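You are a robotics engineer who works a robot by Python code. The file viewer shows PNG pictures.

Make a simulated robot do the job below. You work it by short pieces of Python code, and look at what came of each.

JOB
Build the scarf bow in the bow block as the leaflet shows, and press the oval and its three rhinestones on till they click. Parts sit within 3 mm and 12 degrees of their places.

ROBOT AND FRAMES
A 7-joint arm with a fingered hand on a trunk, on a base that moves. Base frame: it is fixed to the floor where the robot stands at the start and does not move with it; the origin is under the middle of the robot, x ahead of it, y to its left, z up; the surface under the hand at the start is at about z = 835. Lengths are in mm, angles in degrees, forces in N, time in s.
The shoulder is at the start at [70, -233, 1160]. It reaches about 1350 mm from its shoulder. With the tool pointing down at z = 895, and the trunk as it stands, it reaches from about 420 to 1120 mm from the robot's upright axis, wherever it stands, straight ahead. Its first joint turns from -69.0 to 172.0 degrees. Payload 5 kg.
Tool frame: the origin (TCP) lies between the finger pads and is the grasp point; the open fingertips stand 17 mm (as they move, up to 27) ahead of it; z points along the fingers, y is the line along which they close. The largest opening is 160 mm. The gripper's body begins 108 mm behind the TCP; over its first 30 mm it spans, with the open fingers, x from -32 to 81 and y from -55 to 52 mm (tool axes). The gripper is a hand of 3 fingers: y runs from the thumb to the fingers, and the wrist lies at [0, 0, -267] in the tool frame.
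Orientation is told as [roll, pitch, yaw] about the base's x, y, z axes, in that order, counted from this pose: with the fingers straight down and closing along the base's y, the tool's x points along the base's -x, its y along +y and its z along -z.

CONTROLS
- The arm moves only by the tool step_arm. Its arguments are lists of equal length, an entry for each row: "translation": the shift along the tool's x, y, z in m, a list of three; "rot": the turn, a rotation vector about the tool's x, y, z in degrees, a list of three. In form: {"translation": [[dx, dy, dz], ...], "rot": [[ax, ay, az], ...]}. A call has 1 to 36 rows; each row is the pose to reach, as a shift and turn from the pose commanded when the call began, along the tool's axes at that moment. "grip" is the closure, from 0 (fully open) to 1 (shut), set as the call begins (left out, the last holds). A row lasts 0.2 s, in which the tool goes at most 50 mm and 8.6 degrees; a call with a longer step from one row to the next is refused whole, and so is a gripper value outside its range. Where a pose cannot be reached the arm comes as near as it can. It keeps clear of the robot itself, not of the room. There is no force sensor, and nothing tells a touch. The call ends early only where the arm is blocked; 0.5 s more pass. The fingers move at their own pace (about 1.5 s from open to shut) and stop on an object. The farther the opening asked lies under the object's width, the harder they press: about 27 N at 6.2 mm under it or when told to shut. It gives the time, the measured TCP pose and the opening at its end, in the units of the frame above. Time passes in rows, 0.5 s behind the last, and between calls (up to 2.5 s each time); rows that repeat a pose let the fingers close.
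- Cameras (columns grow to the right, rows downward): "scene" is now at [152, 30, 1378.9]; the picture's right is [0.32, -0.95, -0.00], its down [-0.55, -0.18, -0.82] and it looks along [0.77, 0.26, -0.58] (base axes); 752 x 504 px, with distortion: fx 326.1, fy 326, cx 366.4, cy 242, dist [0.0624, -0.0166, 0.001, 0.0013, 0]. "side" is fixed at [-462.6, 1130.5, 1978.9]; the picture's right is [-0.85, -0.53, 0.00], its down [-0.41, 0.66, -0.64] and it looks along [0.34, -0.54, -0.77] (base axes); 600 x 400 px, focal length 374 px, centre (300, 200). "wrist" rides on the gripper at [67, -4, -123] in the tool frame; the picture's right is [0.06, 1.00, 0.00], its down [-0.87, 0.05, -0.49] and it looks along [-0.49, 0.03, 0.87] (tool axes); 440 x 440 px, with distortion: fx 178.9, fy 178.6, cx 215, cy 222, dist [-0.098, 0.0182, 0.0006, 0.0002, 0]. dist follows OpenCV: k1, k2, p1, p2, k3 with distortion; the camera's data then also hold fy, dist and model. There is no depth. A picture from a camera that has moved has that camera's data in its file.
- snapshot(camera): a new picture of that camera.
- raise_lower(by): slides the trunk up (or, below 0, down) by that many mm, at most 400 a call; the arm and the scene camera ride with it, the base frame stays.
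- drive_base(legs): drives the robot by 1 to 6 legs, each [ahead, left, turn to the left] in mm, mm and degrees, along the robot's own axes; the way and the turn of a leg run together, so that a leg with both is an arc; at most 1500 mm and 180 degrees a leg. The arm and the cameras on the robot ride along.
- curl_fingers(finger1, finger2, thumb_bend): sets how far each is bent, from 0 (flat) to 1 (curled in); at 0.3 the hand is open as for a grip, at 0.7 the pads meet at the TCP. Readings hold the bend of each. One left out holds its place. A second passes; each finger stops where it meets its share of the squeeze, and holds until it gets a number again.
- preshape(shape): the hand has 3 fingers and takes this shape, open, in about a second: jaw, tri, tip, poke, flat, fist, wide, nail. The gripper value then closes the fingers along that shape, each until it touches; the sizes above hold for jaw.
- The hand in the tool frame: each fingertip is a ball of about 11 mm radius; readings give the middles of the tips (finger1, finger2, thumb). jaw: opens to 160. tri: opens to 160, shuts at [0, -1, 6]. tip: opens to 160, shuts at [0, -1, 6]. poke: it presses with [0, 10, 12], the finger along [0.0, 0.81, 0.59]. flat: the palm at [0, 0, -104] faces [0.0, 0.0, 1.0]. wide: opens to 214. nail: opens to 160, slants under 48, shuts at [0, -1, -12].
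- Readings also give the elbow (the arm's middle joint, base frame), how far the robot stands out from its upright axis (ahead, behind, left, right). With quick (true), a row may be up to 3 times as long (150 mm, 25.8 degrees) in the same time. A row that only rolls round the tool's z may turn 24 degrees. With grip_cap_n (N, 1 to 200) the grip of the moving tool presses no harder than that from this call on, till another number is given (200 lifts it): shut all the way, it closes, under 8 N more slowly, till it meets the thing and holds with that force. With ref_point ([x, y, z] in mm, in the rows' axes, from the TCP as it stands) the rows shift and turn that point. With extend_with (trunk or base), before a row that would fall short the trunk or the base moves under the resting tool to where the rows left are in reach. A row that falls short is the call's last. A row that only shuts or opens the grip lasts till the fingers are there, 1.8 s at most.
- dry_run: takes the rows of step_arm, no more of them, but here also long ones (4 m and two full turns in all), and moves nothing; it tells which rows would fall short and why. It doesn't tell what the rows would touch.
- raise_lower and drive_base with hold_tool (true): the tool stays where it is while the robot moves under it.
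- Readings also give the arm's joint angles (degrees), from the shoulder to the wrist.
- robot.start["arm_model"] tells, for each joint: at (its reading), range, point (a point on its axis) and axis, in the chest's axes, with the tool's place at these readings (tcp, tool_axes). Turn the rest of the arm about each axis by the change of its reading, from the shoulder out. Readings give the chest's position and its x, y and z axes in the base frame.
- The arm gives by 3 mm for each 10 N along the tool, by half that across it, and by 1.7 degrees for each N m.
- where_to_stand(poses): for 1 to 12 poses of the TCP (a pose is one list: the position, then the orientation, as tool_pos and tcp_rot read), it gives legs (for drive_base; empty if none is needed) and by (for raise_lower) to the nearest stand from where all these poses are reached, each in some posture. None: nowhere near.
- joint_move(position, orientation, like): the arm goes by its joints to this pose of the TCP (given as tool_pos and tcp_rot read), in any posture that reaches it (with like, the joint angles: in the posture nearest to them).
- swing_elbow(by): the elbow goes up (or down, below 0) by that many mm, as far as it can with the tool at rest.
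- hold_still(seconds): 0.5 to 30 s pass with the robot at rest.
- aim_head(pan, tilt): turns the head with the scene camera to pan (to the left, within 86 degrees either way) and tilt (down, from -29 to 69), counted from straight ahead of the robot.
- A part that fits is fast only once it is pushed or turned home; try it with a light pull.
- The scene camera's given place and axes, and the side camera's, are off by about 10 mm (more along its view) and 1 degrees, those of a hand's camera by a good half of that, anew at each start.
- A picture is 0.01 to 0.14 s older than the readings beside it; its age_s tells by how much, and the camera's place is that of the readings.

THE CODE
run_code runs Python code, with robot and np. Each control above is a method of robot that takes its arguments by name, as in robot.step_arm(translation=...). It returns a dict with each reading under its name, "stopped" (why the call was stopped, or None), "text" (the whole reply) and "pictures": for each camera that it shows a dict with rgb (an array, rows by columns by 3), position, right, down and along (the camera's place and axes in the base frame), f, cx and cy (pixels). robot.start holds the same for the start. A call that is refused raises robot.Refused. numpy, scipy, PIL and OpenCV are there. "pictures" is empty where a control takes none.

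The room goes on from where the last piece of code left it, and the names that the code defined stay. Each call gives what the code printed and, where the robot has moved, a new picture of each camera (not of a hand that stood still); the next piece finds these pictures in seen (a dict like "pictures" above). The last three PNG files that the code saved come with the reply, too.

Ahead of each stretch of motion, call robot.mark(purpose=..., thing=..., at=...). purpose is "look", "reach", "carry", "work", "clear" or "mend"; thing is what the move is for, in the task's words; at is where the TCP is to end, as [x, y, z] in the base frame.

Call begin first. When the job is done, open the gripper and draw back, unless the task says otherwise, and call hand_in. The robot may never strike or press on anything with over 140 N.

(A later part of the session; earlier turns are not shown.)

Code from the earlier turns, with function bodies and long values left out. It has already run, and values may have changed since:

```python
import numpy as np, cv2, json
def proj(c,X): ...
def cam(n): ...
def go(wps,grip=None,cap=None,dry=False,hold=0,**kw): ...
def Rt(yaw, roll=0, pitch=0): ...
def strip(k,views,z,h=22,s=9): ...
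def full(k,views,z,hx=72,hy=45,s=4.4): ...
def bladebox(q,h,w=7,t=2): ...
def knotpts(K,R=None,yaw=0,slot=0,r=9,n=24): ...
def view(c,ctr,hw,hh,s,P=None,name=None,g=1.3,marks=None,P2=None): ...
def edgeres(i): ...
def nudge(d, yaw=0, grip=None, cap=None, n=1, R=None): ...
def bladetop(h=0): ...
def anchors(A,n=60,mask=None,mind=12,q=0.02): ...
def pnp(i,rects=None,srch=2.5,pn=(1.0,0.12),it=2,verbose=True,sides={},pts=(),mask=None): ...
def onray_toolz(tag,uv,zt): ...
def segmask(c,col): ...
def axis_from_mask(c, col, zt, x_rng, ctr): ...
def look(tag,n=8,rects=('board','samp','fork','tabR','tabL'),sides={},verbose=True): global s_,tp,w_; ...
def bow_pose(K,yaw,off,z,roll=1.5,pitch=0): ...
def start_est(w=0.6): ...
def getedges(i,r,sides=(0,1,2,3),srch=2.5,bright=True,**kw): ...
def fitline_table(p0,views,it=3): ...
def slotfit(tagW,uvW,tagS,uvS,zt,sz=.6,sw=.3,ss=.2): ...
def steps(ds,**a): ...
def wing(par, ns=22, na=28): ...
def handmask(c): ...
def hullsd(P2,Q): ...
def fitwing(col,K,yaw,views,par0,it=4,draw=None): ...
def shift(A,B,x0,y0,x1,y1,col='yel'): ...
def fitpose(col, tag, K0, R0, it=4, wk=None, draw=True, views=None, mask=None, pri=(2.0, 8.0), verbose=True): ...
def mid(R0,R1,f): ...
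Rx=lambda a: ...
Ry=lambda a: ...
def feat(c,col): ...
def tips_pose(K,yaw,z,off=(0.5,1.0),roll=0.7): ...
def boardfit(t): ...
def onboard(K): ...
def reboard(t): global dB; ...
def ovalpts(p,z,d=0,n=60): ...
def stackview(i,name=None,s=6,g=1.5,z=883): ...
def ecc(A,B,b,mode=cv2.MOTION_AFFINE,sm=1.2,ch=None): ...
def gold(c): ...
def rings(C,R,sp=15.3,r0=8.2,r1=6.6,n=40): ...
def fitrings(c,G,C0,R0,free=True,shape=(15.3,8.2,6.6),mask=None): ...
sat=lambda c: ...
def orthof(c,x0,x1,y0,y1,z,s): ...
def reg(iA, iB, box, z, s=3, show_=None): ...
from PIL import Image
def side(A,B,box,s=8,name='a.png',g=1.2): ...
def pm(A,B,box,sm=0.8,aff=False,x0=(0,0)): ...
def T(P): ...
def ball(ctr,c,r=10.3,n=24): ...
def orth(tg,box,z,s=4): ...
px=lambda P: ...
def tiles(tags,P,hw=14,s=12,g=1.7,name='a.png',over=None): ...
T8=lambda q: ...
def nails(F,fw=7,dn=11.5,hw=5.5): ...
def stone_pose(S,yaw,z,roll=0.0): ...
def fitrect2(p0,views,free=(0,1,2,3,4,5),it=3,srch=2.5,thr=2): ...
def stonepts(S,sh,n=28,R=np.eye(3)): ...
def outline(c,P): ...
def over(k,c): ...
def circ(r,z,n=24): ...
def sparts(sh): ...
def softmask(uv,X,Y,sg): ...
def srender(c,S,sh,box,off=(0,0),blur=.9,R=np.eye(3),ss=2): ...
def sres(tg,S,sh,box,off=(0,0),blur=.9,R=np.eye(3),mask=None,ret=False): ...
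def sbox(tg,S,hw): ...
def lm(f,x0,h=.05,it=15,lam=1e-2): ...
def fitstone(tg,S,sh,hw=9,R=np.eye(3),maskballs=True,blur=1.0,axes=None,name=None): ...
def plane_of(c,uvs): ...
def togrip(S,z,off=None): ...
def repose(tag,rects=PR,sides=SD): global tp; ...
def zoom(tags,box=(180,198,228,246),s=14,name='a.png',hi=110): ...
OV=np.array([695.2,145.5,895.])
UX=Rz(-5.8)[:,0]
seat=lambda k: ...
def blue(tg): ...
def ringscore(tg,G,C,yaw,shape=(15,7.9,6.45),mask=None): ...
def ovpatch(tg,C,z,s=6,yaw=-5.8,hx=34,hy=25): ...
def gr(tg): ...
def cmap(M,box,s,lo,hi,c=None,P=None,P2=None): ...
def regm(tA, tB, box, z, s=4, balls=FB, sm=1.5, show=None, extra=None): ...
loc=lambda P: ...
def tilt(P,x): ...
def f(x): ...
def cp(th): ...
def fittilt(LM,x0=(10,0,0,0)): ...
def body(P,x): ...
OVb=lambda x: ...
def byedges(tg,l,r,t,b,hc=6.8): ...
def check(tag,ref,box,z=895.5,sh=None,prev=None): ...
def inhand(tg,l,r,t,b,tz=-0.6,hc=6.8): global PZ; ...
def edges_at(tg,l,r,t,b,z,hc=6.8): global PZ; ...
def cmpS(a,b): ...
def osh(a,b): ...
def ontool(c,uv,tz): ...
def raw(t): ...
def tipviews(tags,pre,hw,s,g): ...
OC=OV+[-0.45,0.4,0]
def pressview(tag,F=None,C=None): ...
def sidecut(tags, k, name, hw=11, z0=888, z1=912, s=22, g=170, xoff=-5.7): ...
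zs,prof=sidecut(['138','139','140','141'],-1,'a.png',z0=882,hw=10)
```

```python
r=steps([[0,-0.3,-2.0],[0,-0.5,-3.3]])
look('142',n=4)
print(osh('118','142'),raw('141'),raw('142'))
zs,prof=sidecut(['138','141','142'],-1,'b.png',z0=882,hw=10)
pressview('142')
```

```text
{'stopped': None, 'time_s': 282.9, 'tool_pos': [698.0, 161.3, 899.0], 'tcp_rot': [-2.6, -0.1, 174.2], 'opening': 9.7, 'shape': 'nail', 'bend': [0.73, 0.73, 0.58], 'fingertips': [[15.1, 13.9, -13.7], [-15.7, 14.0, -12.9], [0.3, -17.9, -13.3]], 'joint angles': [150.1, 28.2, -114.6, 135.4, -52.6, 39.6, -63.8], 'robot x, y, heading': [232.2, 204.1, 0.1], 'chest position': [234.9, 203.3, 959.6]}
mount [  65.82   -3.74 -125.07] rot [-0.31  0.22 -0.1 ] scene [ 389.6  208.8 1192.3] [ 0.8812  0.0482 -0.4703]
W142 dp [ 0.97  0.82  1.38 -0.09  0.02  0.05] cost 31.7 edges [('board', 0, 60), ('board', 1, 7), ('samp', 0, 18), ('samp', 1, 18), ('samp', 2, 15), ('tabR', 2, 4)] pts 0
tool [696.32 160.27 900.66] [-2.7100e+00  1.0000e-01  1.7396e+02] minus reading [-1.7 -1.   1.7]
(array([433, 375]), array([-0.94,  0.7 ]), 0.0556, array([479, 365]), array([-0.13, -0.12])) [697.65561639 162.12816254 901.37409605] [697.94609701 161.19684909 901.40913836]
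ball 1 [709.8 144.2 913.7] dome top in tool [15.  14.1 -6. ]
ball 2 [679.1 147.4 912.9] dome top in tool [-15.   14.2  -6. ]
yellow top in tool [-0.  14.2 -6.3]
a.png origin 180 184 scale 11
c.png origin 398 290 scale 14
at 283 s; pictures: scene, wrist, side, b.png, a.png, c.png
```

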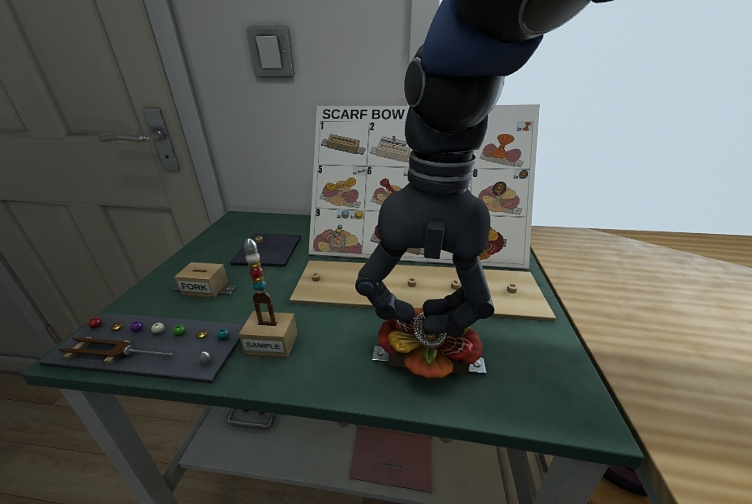

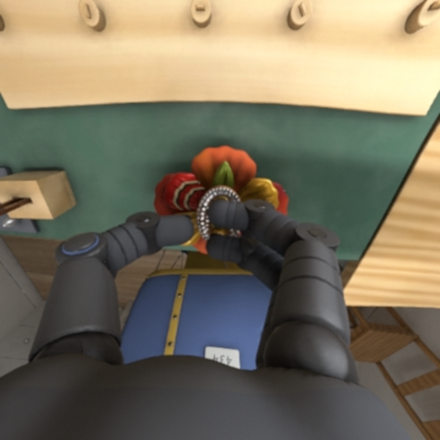

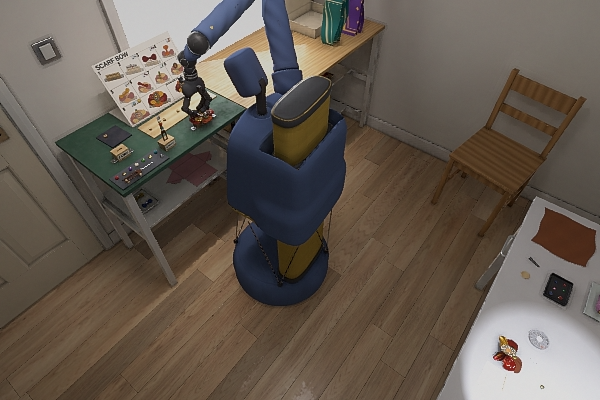

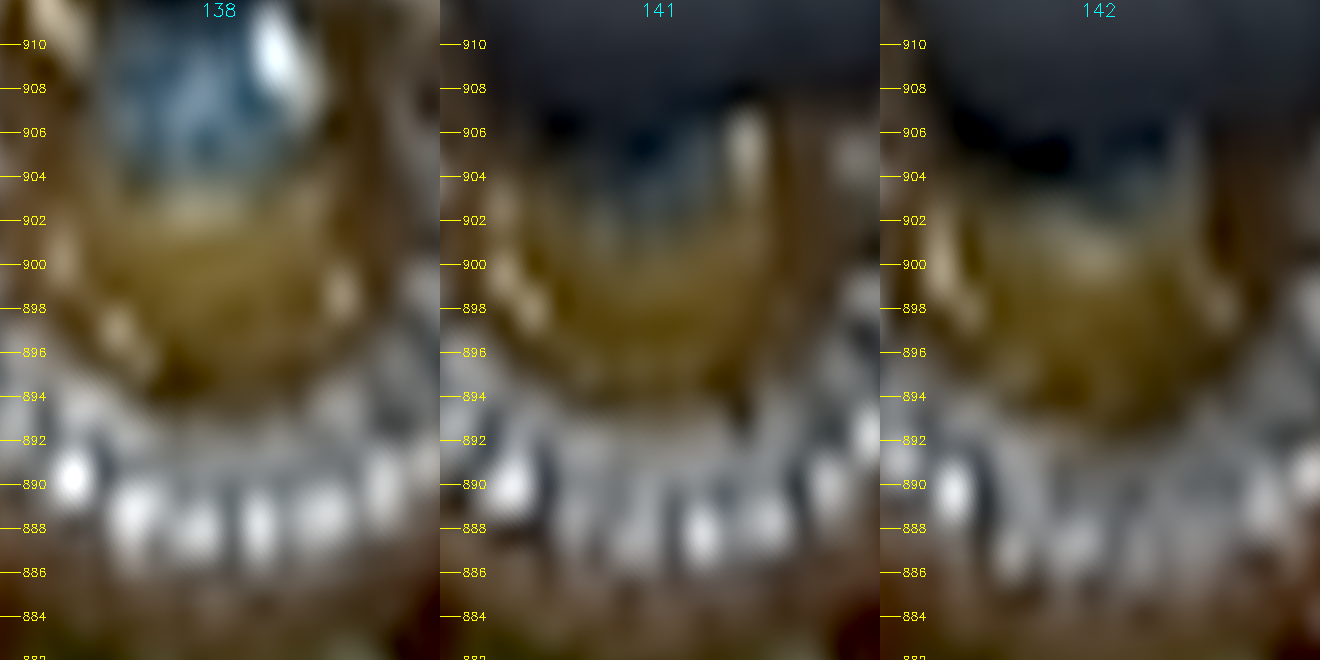

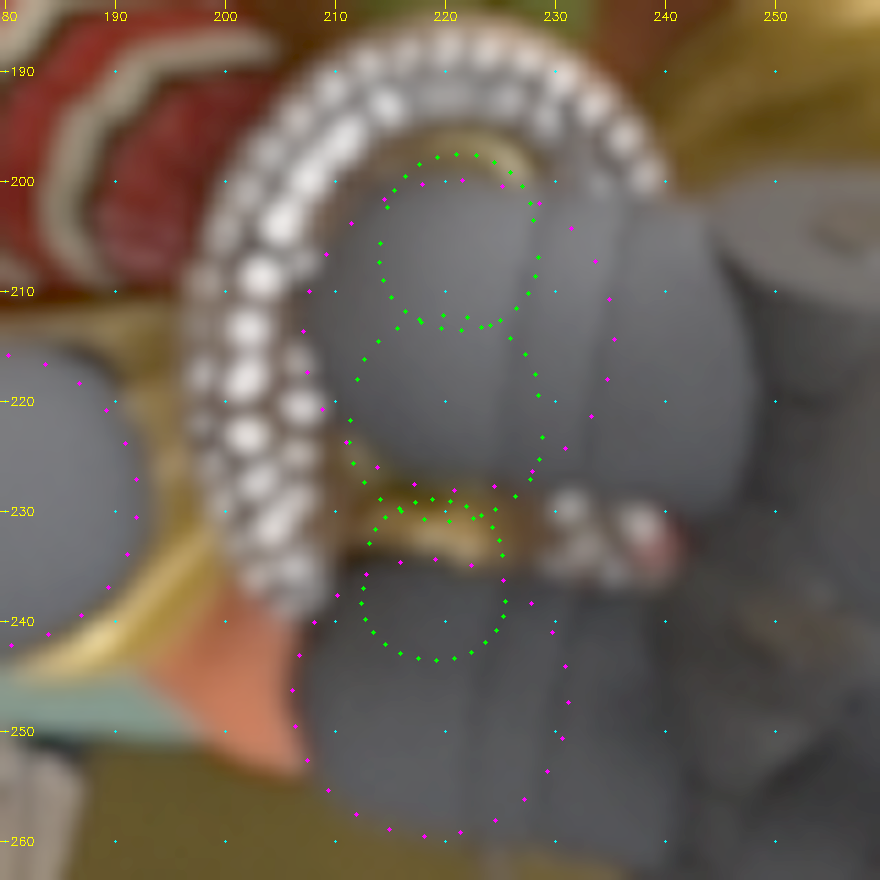

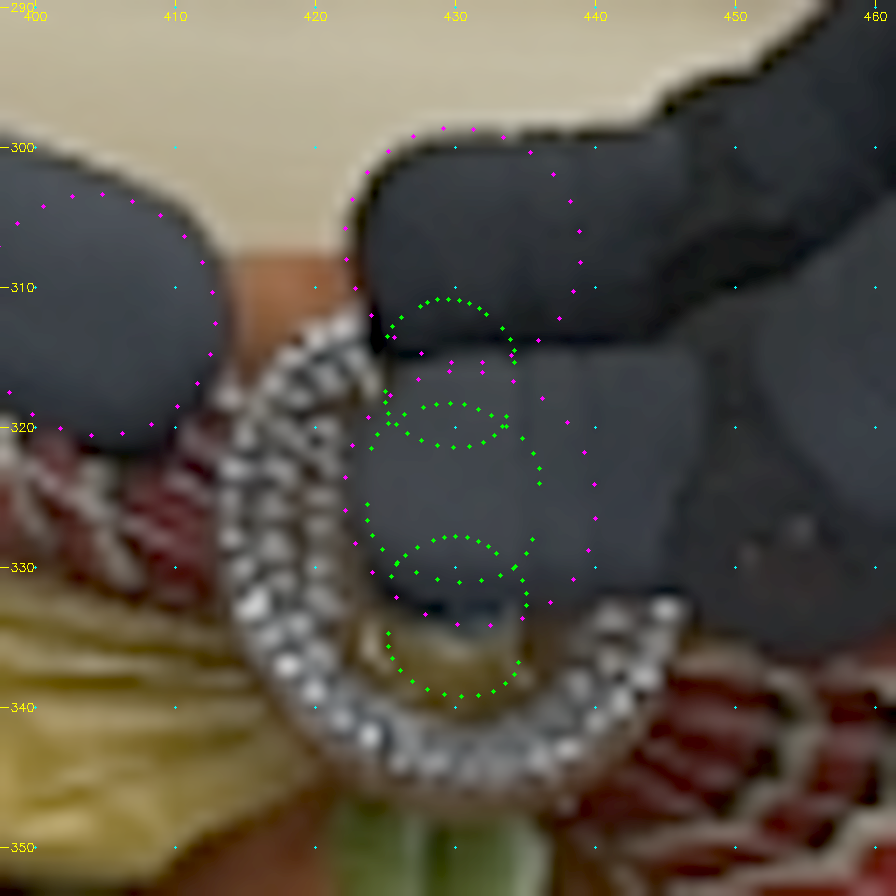

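```python
robot.mark(purpose='reach',thing='yellow rhinestone',at=[682.0,161.8,904.5])
r=steps([[0,0,5],[0,0,11],[0,0,17],[-1,0.1,21],[-6,0.5,22.5],[-12,0.9,22.3],[-14.6,1.1,21.3]])
look('143',n=8)
pressview('143'); print(osh('118','143'),raw('143'))
```

```text
{'stopped': None, 'time_s': 284.8, 'tool_pos': [682.5, 161.6, 908.7], 'tcp_rot': [-3.2, -0.1, 174.1], 'opening': 11.2, 'shape': 'nail', 'bend': [0.72, 0.72, 0.59], 'fingertips': [[15.5, 16.6, -11.7], [-15.7, 16.1, -11.8], [0.3, -17.9, -13.3]], 'joint angles': [151.3, 29.2, -113.1, 136.7, -52.1, 40.9, -62.0], 'robot x, y, heading': [232.1, 204.1, 0.1], 'chest position': [235.9, 203.3, 959.8]}
mount [  65.87   -3.65 -124.81] rot [-0.22  0.14  0.1 ] scene [ 391.3  208.5 1191.9] [ 0.8805  0.0483 -0.4716]
W143 dp [ 1.44  0.64  1.09  0.12 -0.02  0.06] cost 15.2 edges [('board', 0, 60), ('board', 1, 6), ('board', 3, 6), ('samp', 0, 18), ('samp', 1, 18), ('samp', 2, 16), ('samp', 3, 6)] pts 0
tool [681.41 159.91 910.07] [ -3.38   0.23 174.03] minus reading [-1.1 -1.7  1.4]
ball 1 [695.  141.1 920.8] dome top in tool [29.7 12.7  3.4]
ball 2 [664.  144.9 920.8] dome top in tool [-0.3 12.8  3.3]
yellow top in tool [14.7 12.8  3.1]
a.png origin 179 163 scale 11
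c.png origin 398 290 scale 14
(array([433, 375]), array([-0.36,  0.18]), 0.0579, array([479, 365]), array([-0.15, -0.15])) [682.28640263 161.2244547  910.93236828]
at 285 s; pictures: scene, wrist, side, a.png, c.png
```

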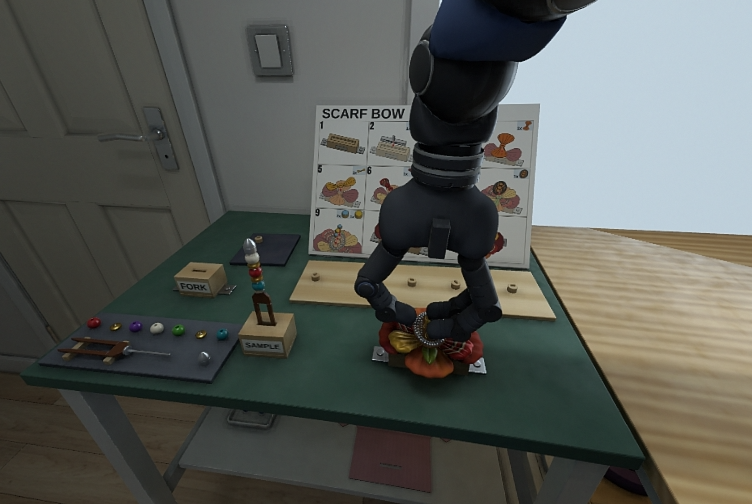

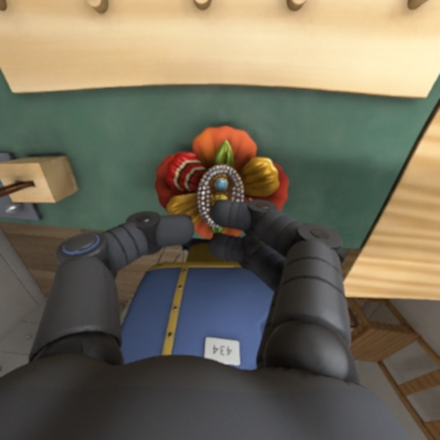

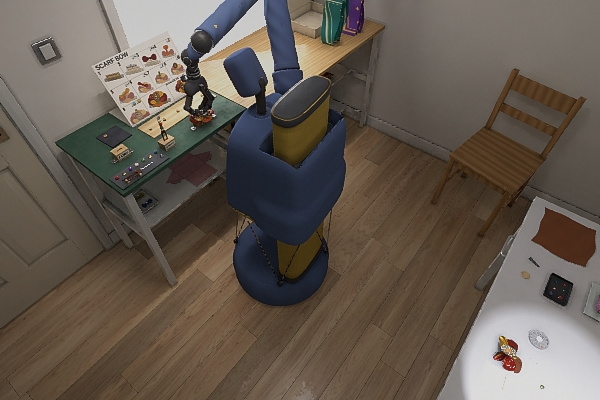

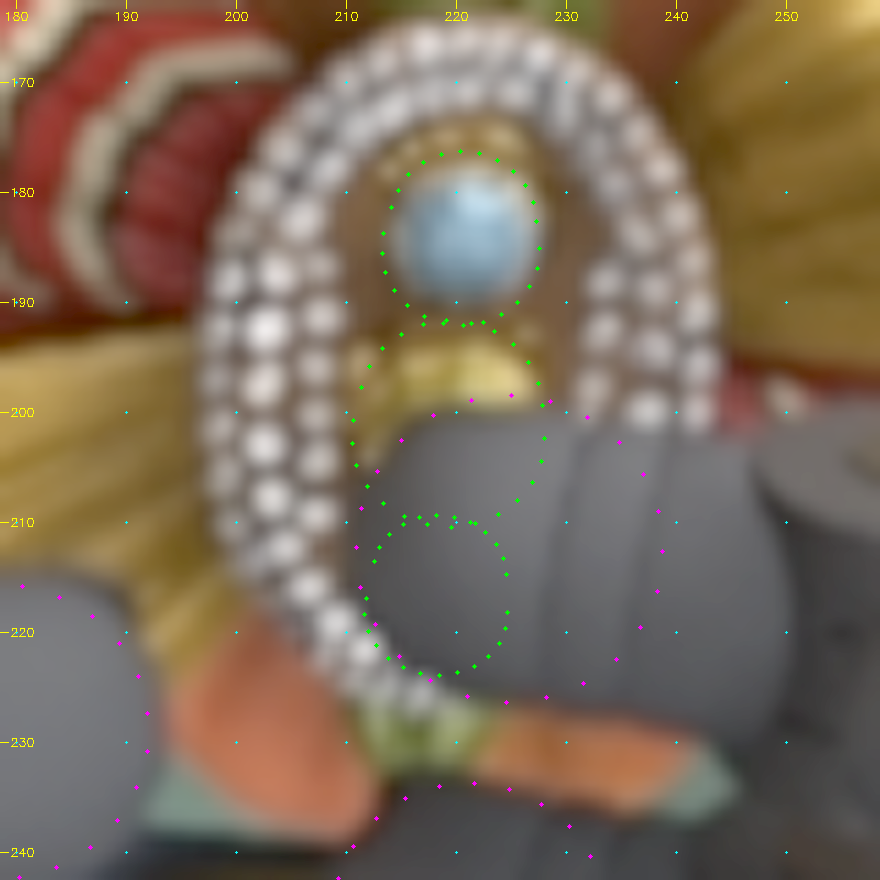

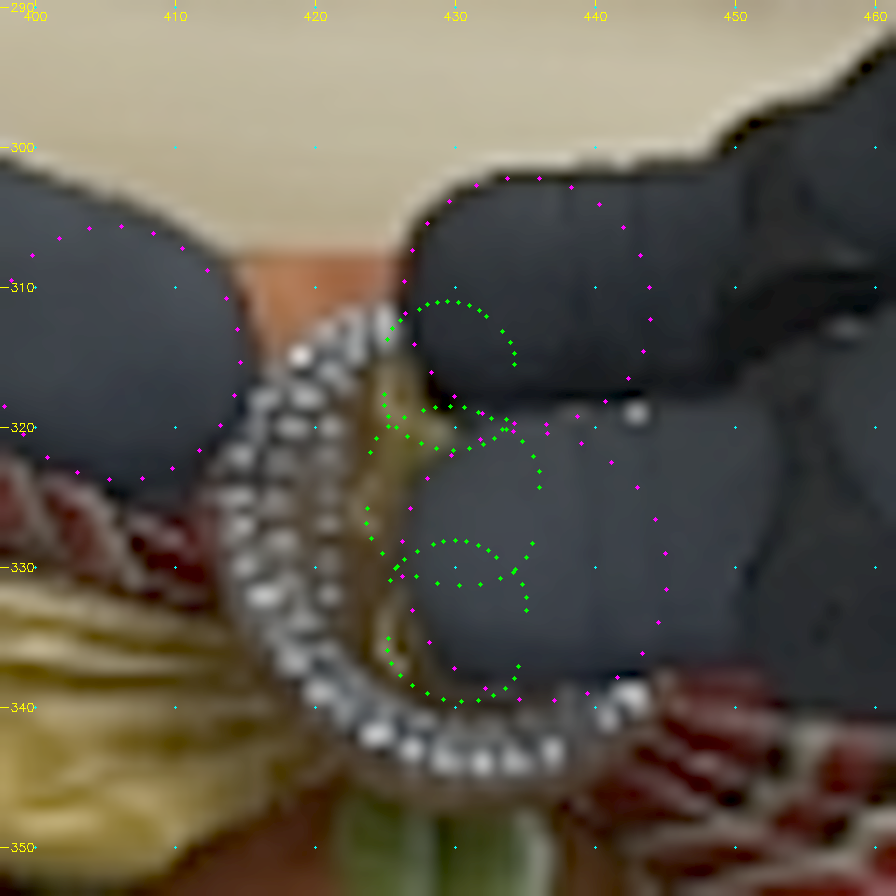

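```python
OC=OC+[0.2,-0.5,0]
robot.mark(purpose='work',thing='yellow rhinestone',at=[682.5,161.6,900.0])
r=steps([[0.1,0,-2.7],[0.2,0,-5.2],[0.2,0,-7.5]])
look('144',n=8)
pressview('144'); print(osh('118','144'),raw('143'),raw('144'))
```

```text
{'stopped': None, 'time_s': 285.9, 'tool_pos': [682.1, 161.2, 901.4], 'tcp_rot': [-3.2, 0.0, 174.1], 'opening': 10.9, 'shape': 'nail', 'bend': [0.72, 0.72, 0.59], 'fingertips': [[15.5, 16.6, -11.7], [-15.7, 16.1, -11.8], [0.3, -17.9, -13.3]], 'joint angles': [151.1, 29.0, -113.8, 137.1, -51.5, 40.0, -61.8], 'robot x, y, heading': [232.1, 204.1, 0.1], 'chest position': [235.6, 203.4, 959.8]}
mount [  67.87   -3.86 -123.48] rot [-0.1   0.23  0.02] scene [ 391.3  208.5 1191.9] [ 0.8805  0.0483 -0.4716]
W144 dp [-0.88  0.11  2.79  0.04 -0.   -0.27] cost 51.3 edges [('board', 0, 54), ('samp', 0, 18), ('samp', 1, 19), ('samp', 2, 13), ('tabR', 1, 13), ('tabL', 2, 4)] pts 0
tool [682.31 162.2  900.1 ] [-3.5500e+00  1.2000e-01  1.7423e+02] minus reading [ 0.2  1.  -1.3]
ball 1 [696.  143.4 910.8] dome top in tool [29.3 15.1 -6.8]
ball 2 [665.  147.1 910.8] dome top in tool [-0.7 15.  -6.8]
yellow top in tool [14.3 15.  -7.1]
a.png origin 182 169 scale 11
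c.png origin 398 290 scale 14
(array([433, 375]), array([-0.45,  0.16]), 0.0614, array([479, 365]), array([-0.17, -0.15])) [682.28640263 161.2244547  910.93236828] [683.64660181 161.1077931  902.46839893]
at 286 s; pictures: scene, wrist, side, a.png, c.png
```

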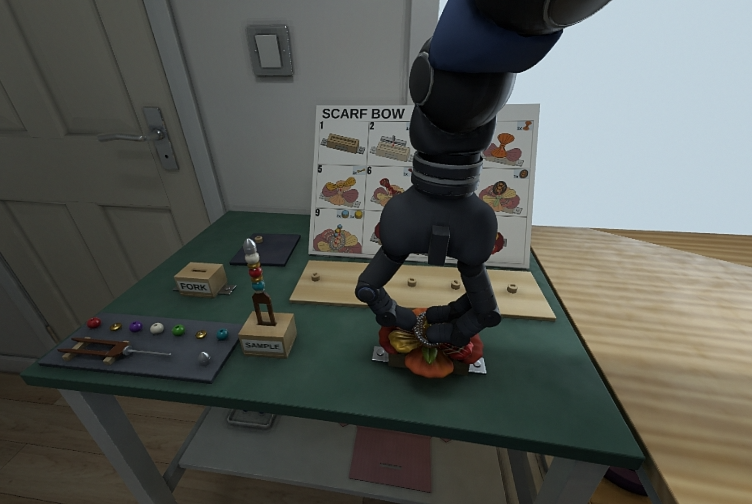

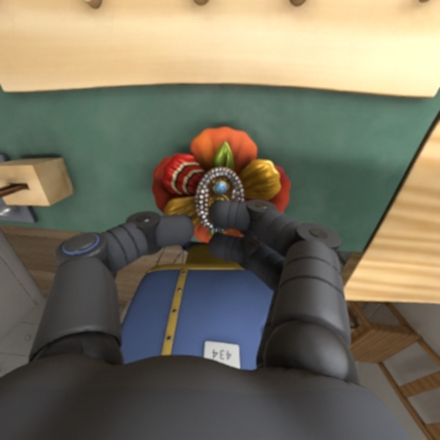

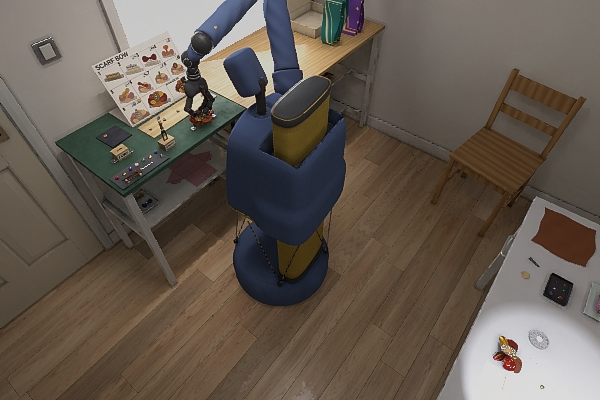

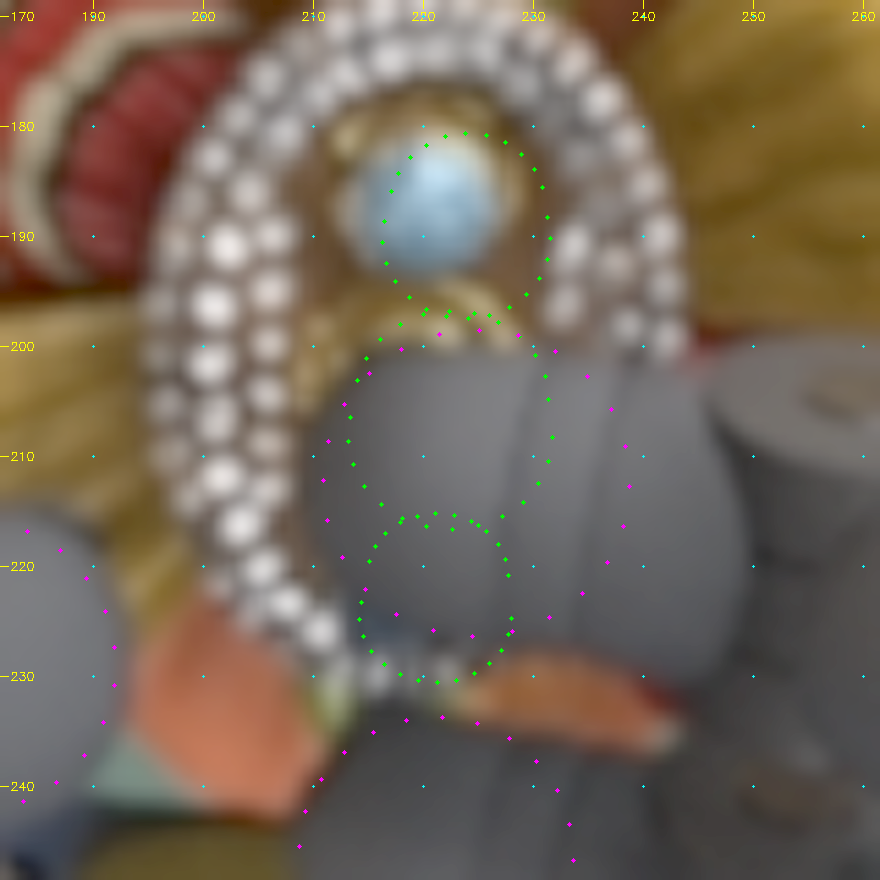

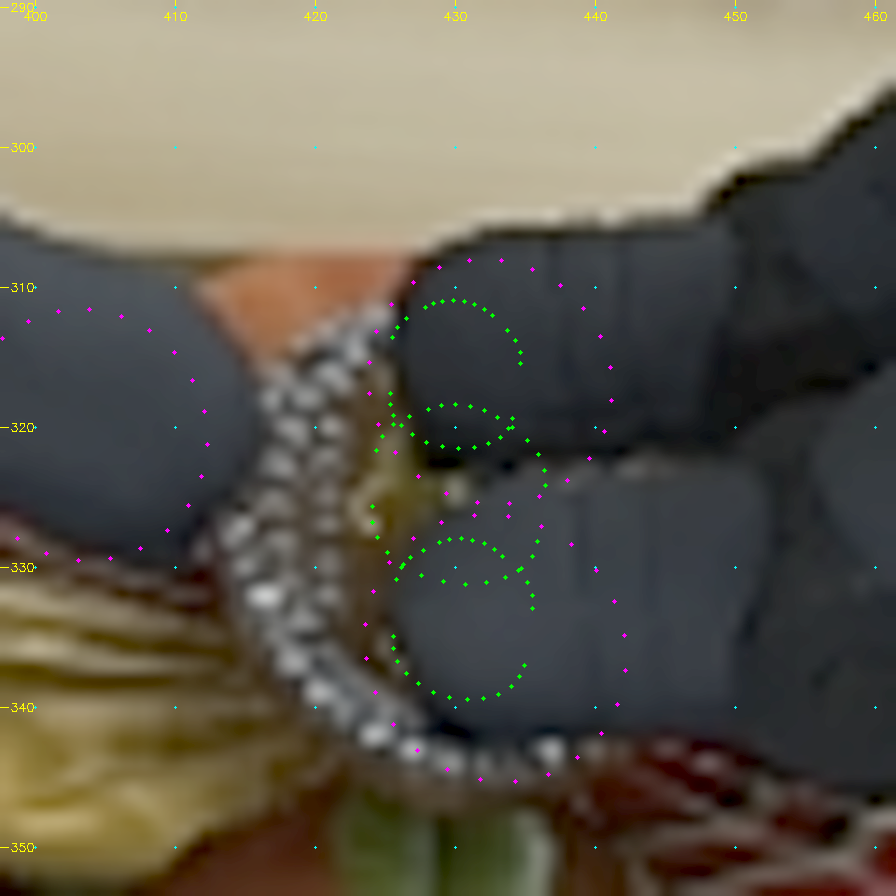

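```python
r=steps([[0,-0.1,-2.5],[0,-0.2,-5.0]])
look('145',n=8)
pressview('145'); print(osh('118','145'),raw('144'),raw('145'))
```

```text
{'stopped': None, 'time_s': 286.9, 'tool_pos': [683.2, 159.5, 900.5], 'tcp_rot': [-3.1, 0.2, 174.0], 'opening': 10.8, 'shape': 'nail', 'bend': [0.73, 0.72, 0.59], 'fingertips': [[16.2, 13.7, -12.3], [-15.7, 16.1, -11.8], [0.3, -17.9, -13.3]], 'joint angles': [150.9, 28.9, -113.8, 137.3, -51.6, 39.6, -61.7], 'robot x, y, heading': [232.1, 204.1, 0.1], 'chest position': [235.5, 203.2, 959.9]}
mount [  66.47   -3.89 -122.04] rot [-0.06  0.12  0.02] scene [ 390.8  208.4 1192.1] [ 0.8807  0.0483 -0.4712]
W145 dp [-1.14 -0.19  2.39  0.06 -0.07 -0.25] cost 42.3 edges [('board', 0, 57), ('samp', 0, 19), ('samp', 1, 19), ('samp', 2, 12), ('tabR', 1, 12)] pts 0
tool [682.46 160.89 897.99] [ -3.41   0.31 174.13] minus reading [-0.7  1.4 -2.5]
ball 1 [697.  144.9 909.5] dome top in tool [29.1 13.6 -8.7]
ball 2 [665.1 145.8 908.7] dome top in tool [-0.9 13.7 -8.8]
yellow top in tool [14.1 13.6 -9.1]
a.png origin 181 170 scale 11
c.png origin 398 290 scale 14
(array([433, 375]), array([-0.69,  0.15]), 0.0625, array([479, 365]), array([-0.18, -0.15])) [683.64660181 161.1077931  902.46839893] [683.27552271 159.41532593 900.16150181]
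at 287 s; pictures: scene, wrist, side, a.png, c.png
```

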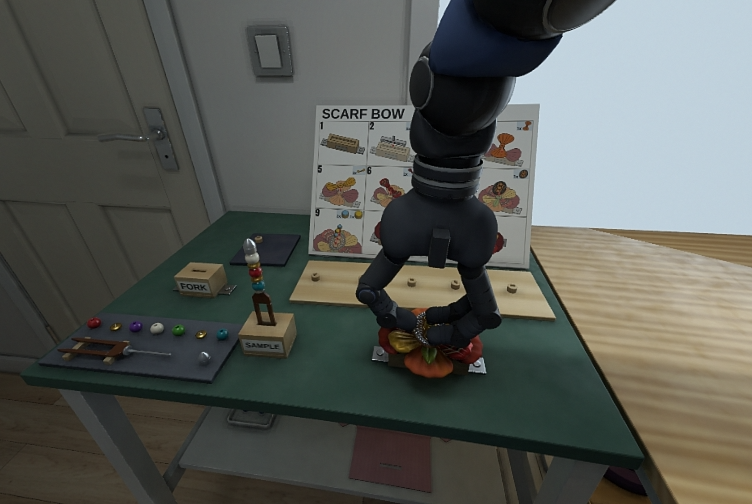

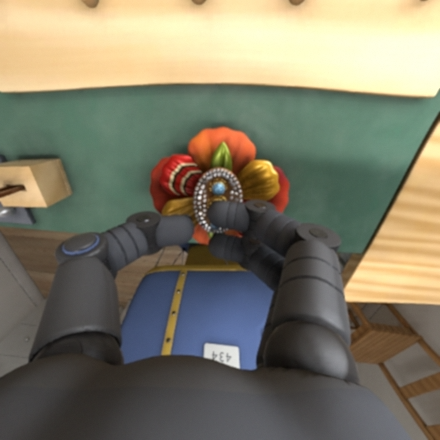

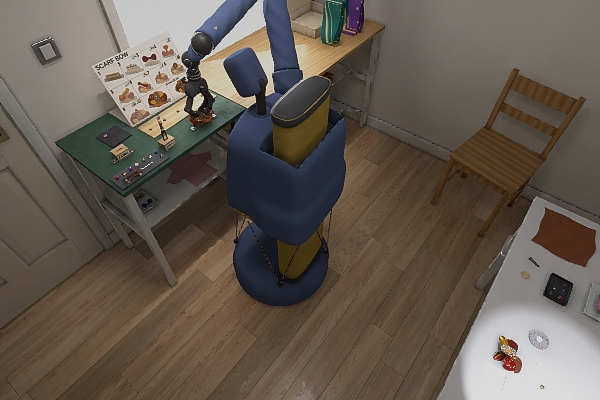

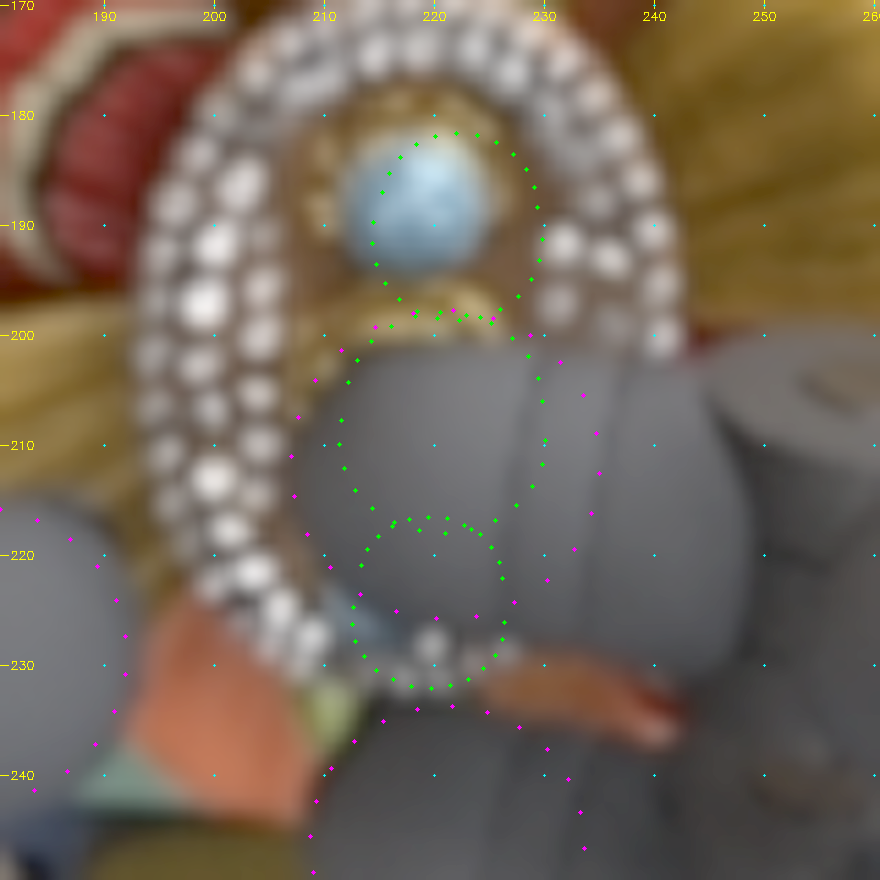

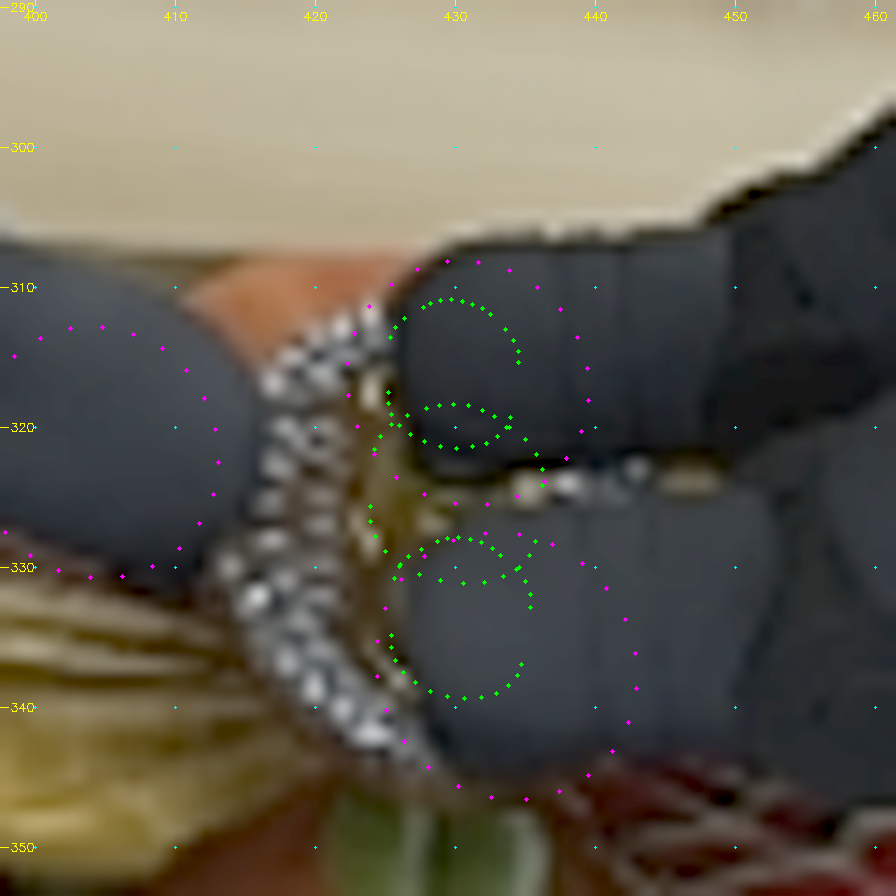

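```python
r=steps([[0,0.2,-2.5],[0,0.3,-5.0]])
look('146',n=6)
pressview('146'); print(osh('118','146'),raw('145'),raw('146'))
```

```text
{'stopped': None, 'time_s': 287.8, 'tool_pos': [681.9, 159.4, 897.7], 'tcp_rot': [-2.9, 0.5, 174.0], 'opening': 10.5, 'shape': 'nail', 'bend': [0.74, 0.72, 0.58], 'fingertips': [[15.3, 14.2, -14.7], [-15.7, 16.1, -11.8], [0.3, -17.9, -13.3]], 'joint angles': [150.9, 28.8, -113.8, 137.4, -51.8, 39.2, -61.6], 'robot x, y, heading': [232.1, 204.1, 0.1], 'chest position': [235.4, 203.0, 959.8]}
mount [  67.8    -3.94 -124.07] rot [-0.09  0.17  0.07] scene [ 390.3  208.3 1192.2] [ 0.8809  0.0484 -0.4708]
W146 dp [-0.42  0.04  2.55  0.03 -0.07 -0.15] cost 37.0 edges [('board', 0, 55), ('samp', 0, 19), ('samp', 1, 19), ('samp', 2, 11), ('tabR', 1, 12)] pts 0
tool [682.18 160.   897.16] [ -3.23   0.61 174.07] minus reading [ 0.3  0.6 -0.5]
ball 1 [695.7 143.5 911.2] dome top in tool [29.3 12.7 -9.3]
ball 2 [664.7 145.  907.9] dome top in tool [-0.7 12.7 -9.6]
yellow top in tool [14.3 12.7 -9.7]
a.png origin 179 171 scale 11
c.png origin 398 290 scale 14
(array([433, 375]), array([-1.  ,  0.56]), 0.0649, array([479, 365]), array([-0.18, -0.08])) [683.27552271 159.41532593 900.16150181] [683.34025954 159.23934519 899.38121959]
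at 288 s; pictures: scene, wrist, side, a.png, c.png
```

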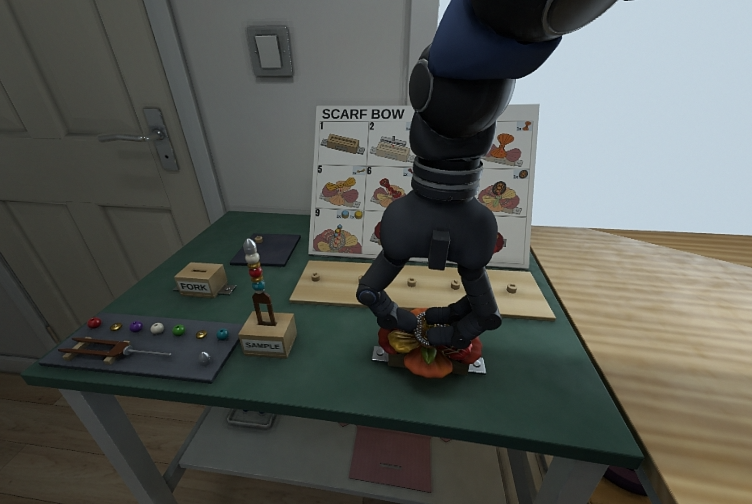

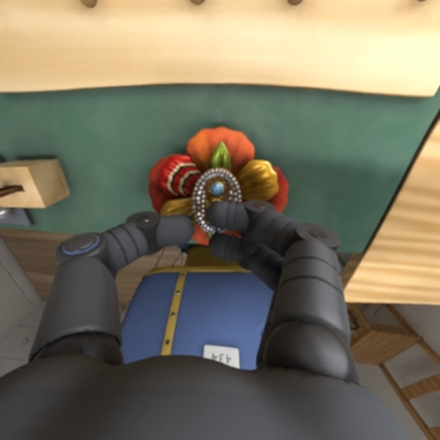

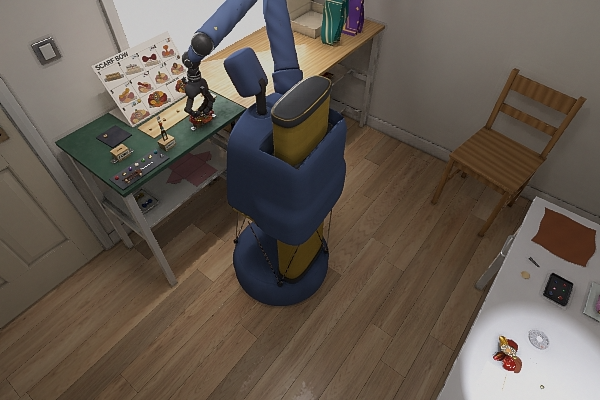

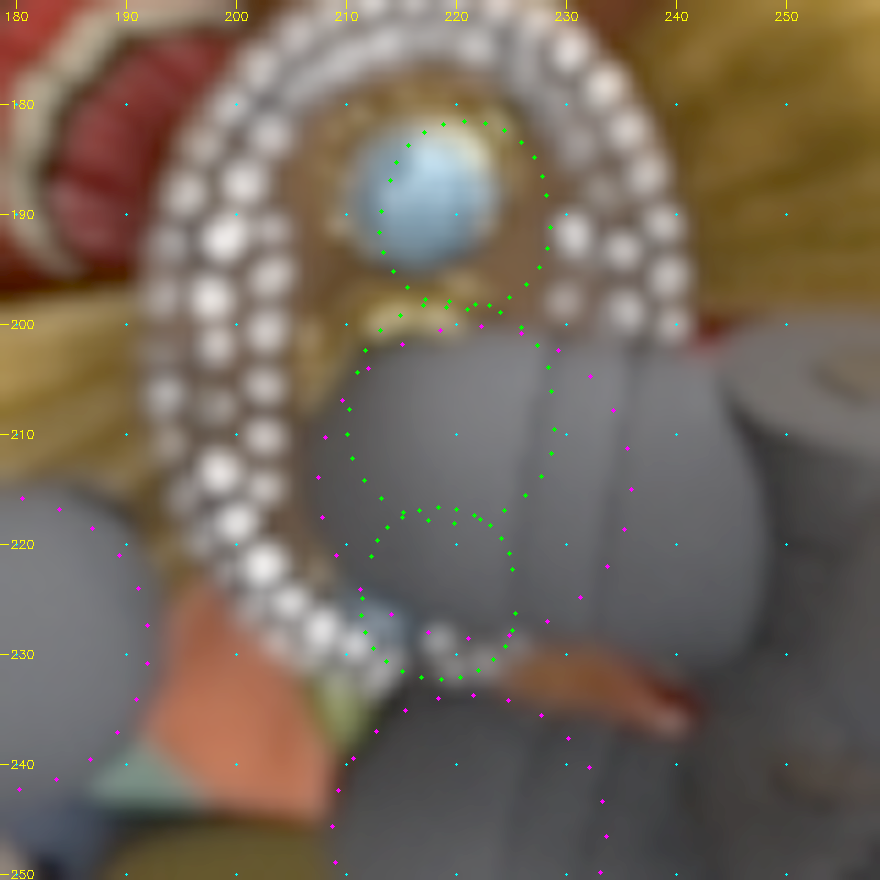

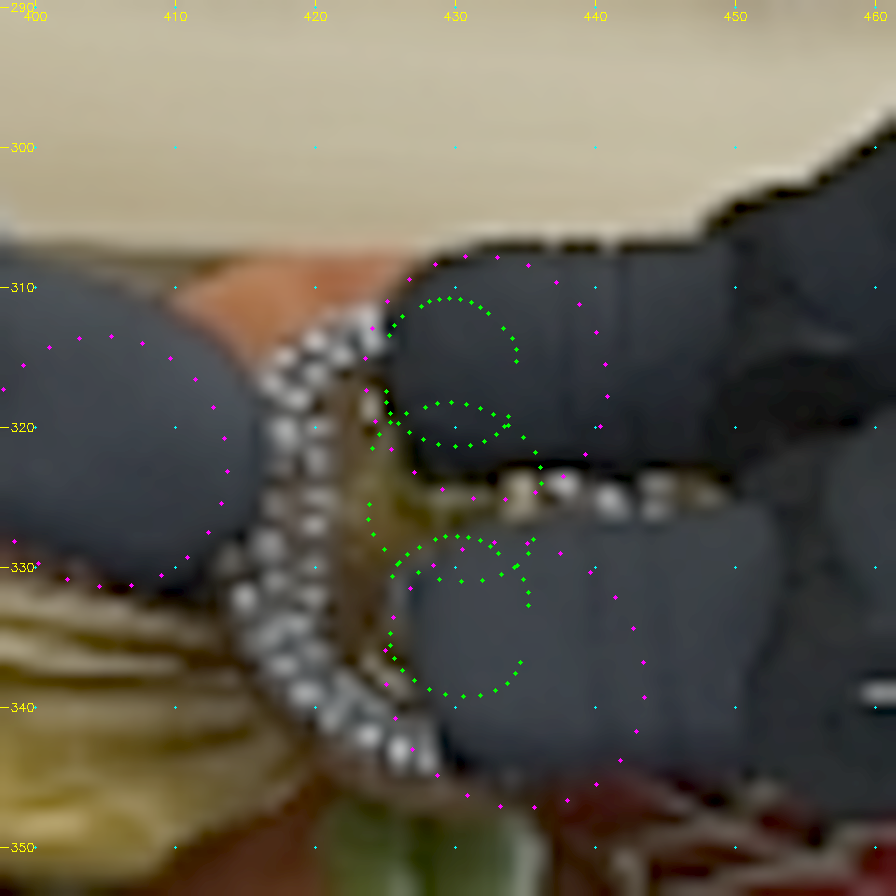

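```python
st=(np.array([681.6,159.7,892.6]),Rt(174.05,-3.3,0.15))
Rq=Rt(149,3.0,0); OC=OV+[-0.45,0.4,0]
pg=OC-15*UX-Rq@np.array([7.3,-0.3,-0.6]); pg[2]=907; print(pg)
robot.mark(purpose='reach',thing='near blue rhinestone (light pull)',at=[674.6,152.6,894.8])
wps=[(st[0]+[0,0,20],st[1]),(pg+[0.5,0.5,5.5],Rq),(pg,Rq)]
r=go(wps,start=st,v=10,w=7,rnd=5,cap=4)
look('147',n=8)
pressview('147'); print(osh('118','147'))
print(regm('W134','W147',(690,728,122,168),895.5))
```

```text
[673.3989954  150.89190823 907.        ]
9 rows
{'stopped': None, 'time_s': 290.1, 'tool_pos': [674.6, 152.5, 906.6], 'tcp_rot': [3.3, -0.2, 149.2], 'opening': 11.6, 'shape': 'nail', 'bend': [0.72, 0.72, 0.59], 'fingertips': [[14.5, 15.9, -11.5], [-15.7, 16.1, -11.8], [0.3, -17.9, -13.3]], 'joint angles': [151.6, 25.7, -113.3, 135.4, -55.4, 45.0, -38.6], 'robot x, y, heading': [232.1, 204.1, 0.1], 'chest position': [237.0, 203.5, 958.4]}
mount [  67.22   -5.11 -124.64] rot [-0.04 -0.03  0.02] scene [ 391.3  208.6 1191.5] [ 0.8805  0.0482 -0.4716]
W147 dp [ 2.17  0.6   0.49 -0.01  0.1   0.08] cost 30.7 edges [('board', 0, 50), ('samp', 0, 10), ('samp', 1, 10), ('samp', 2, 13), ('samp', 3, 12), ('tabR', 1, 17), ('tabR', 2, 5), ('tabL', 0, 5), ('tabL', 2, 6)] pts 0
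tool [673.95 151.03 908.86] [  3.44  -0.16 149.22] minus reading [-0.6 -1.5  2.3]
ball 1 [678.7 130.5 921.3] dome top in tool [ 34.1 -12.7   2. ]
ball 2 [652.6 145.8 921.7] dome top in tool [ 6.9 -0.1  2.8]
yellow top in tool [20.5 -6.4  2.1]
a.png origin 155 156 scale 11
c.png origin 398 290 scale 14
(array([433, 375]), array([-0.79,  0.21]), 0.0725, array([479, 365]), array([-0.18, -0.08]))
(array([ 0.14495385, -0.12930543,  0.        ]), 0.1287)
at 290 s; pictures: scene, wrist, side, a.png, c.png
```

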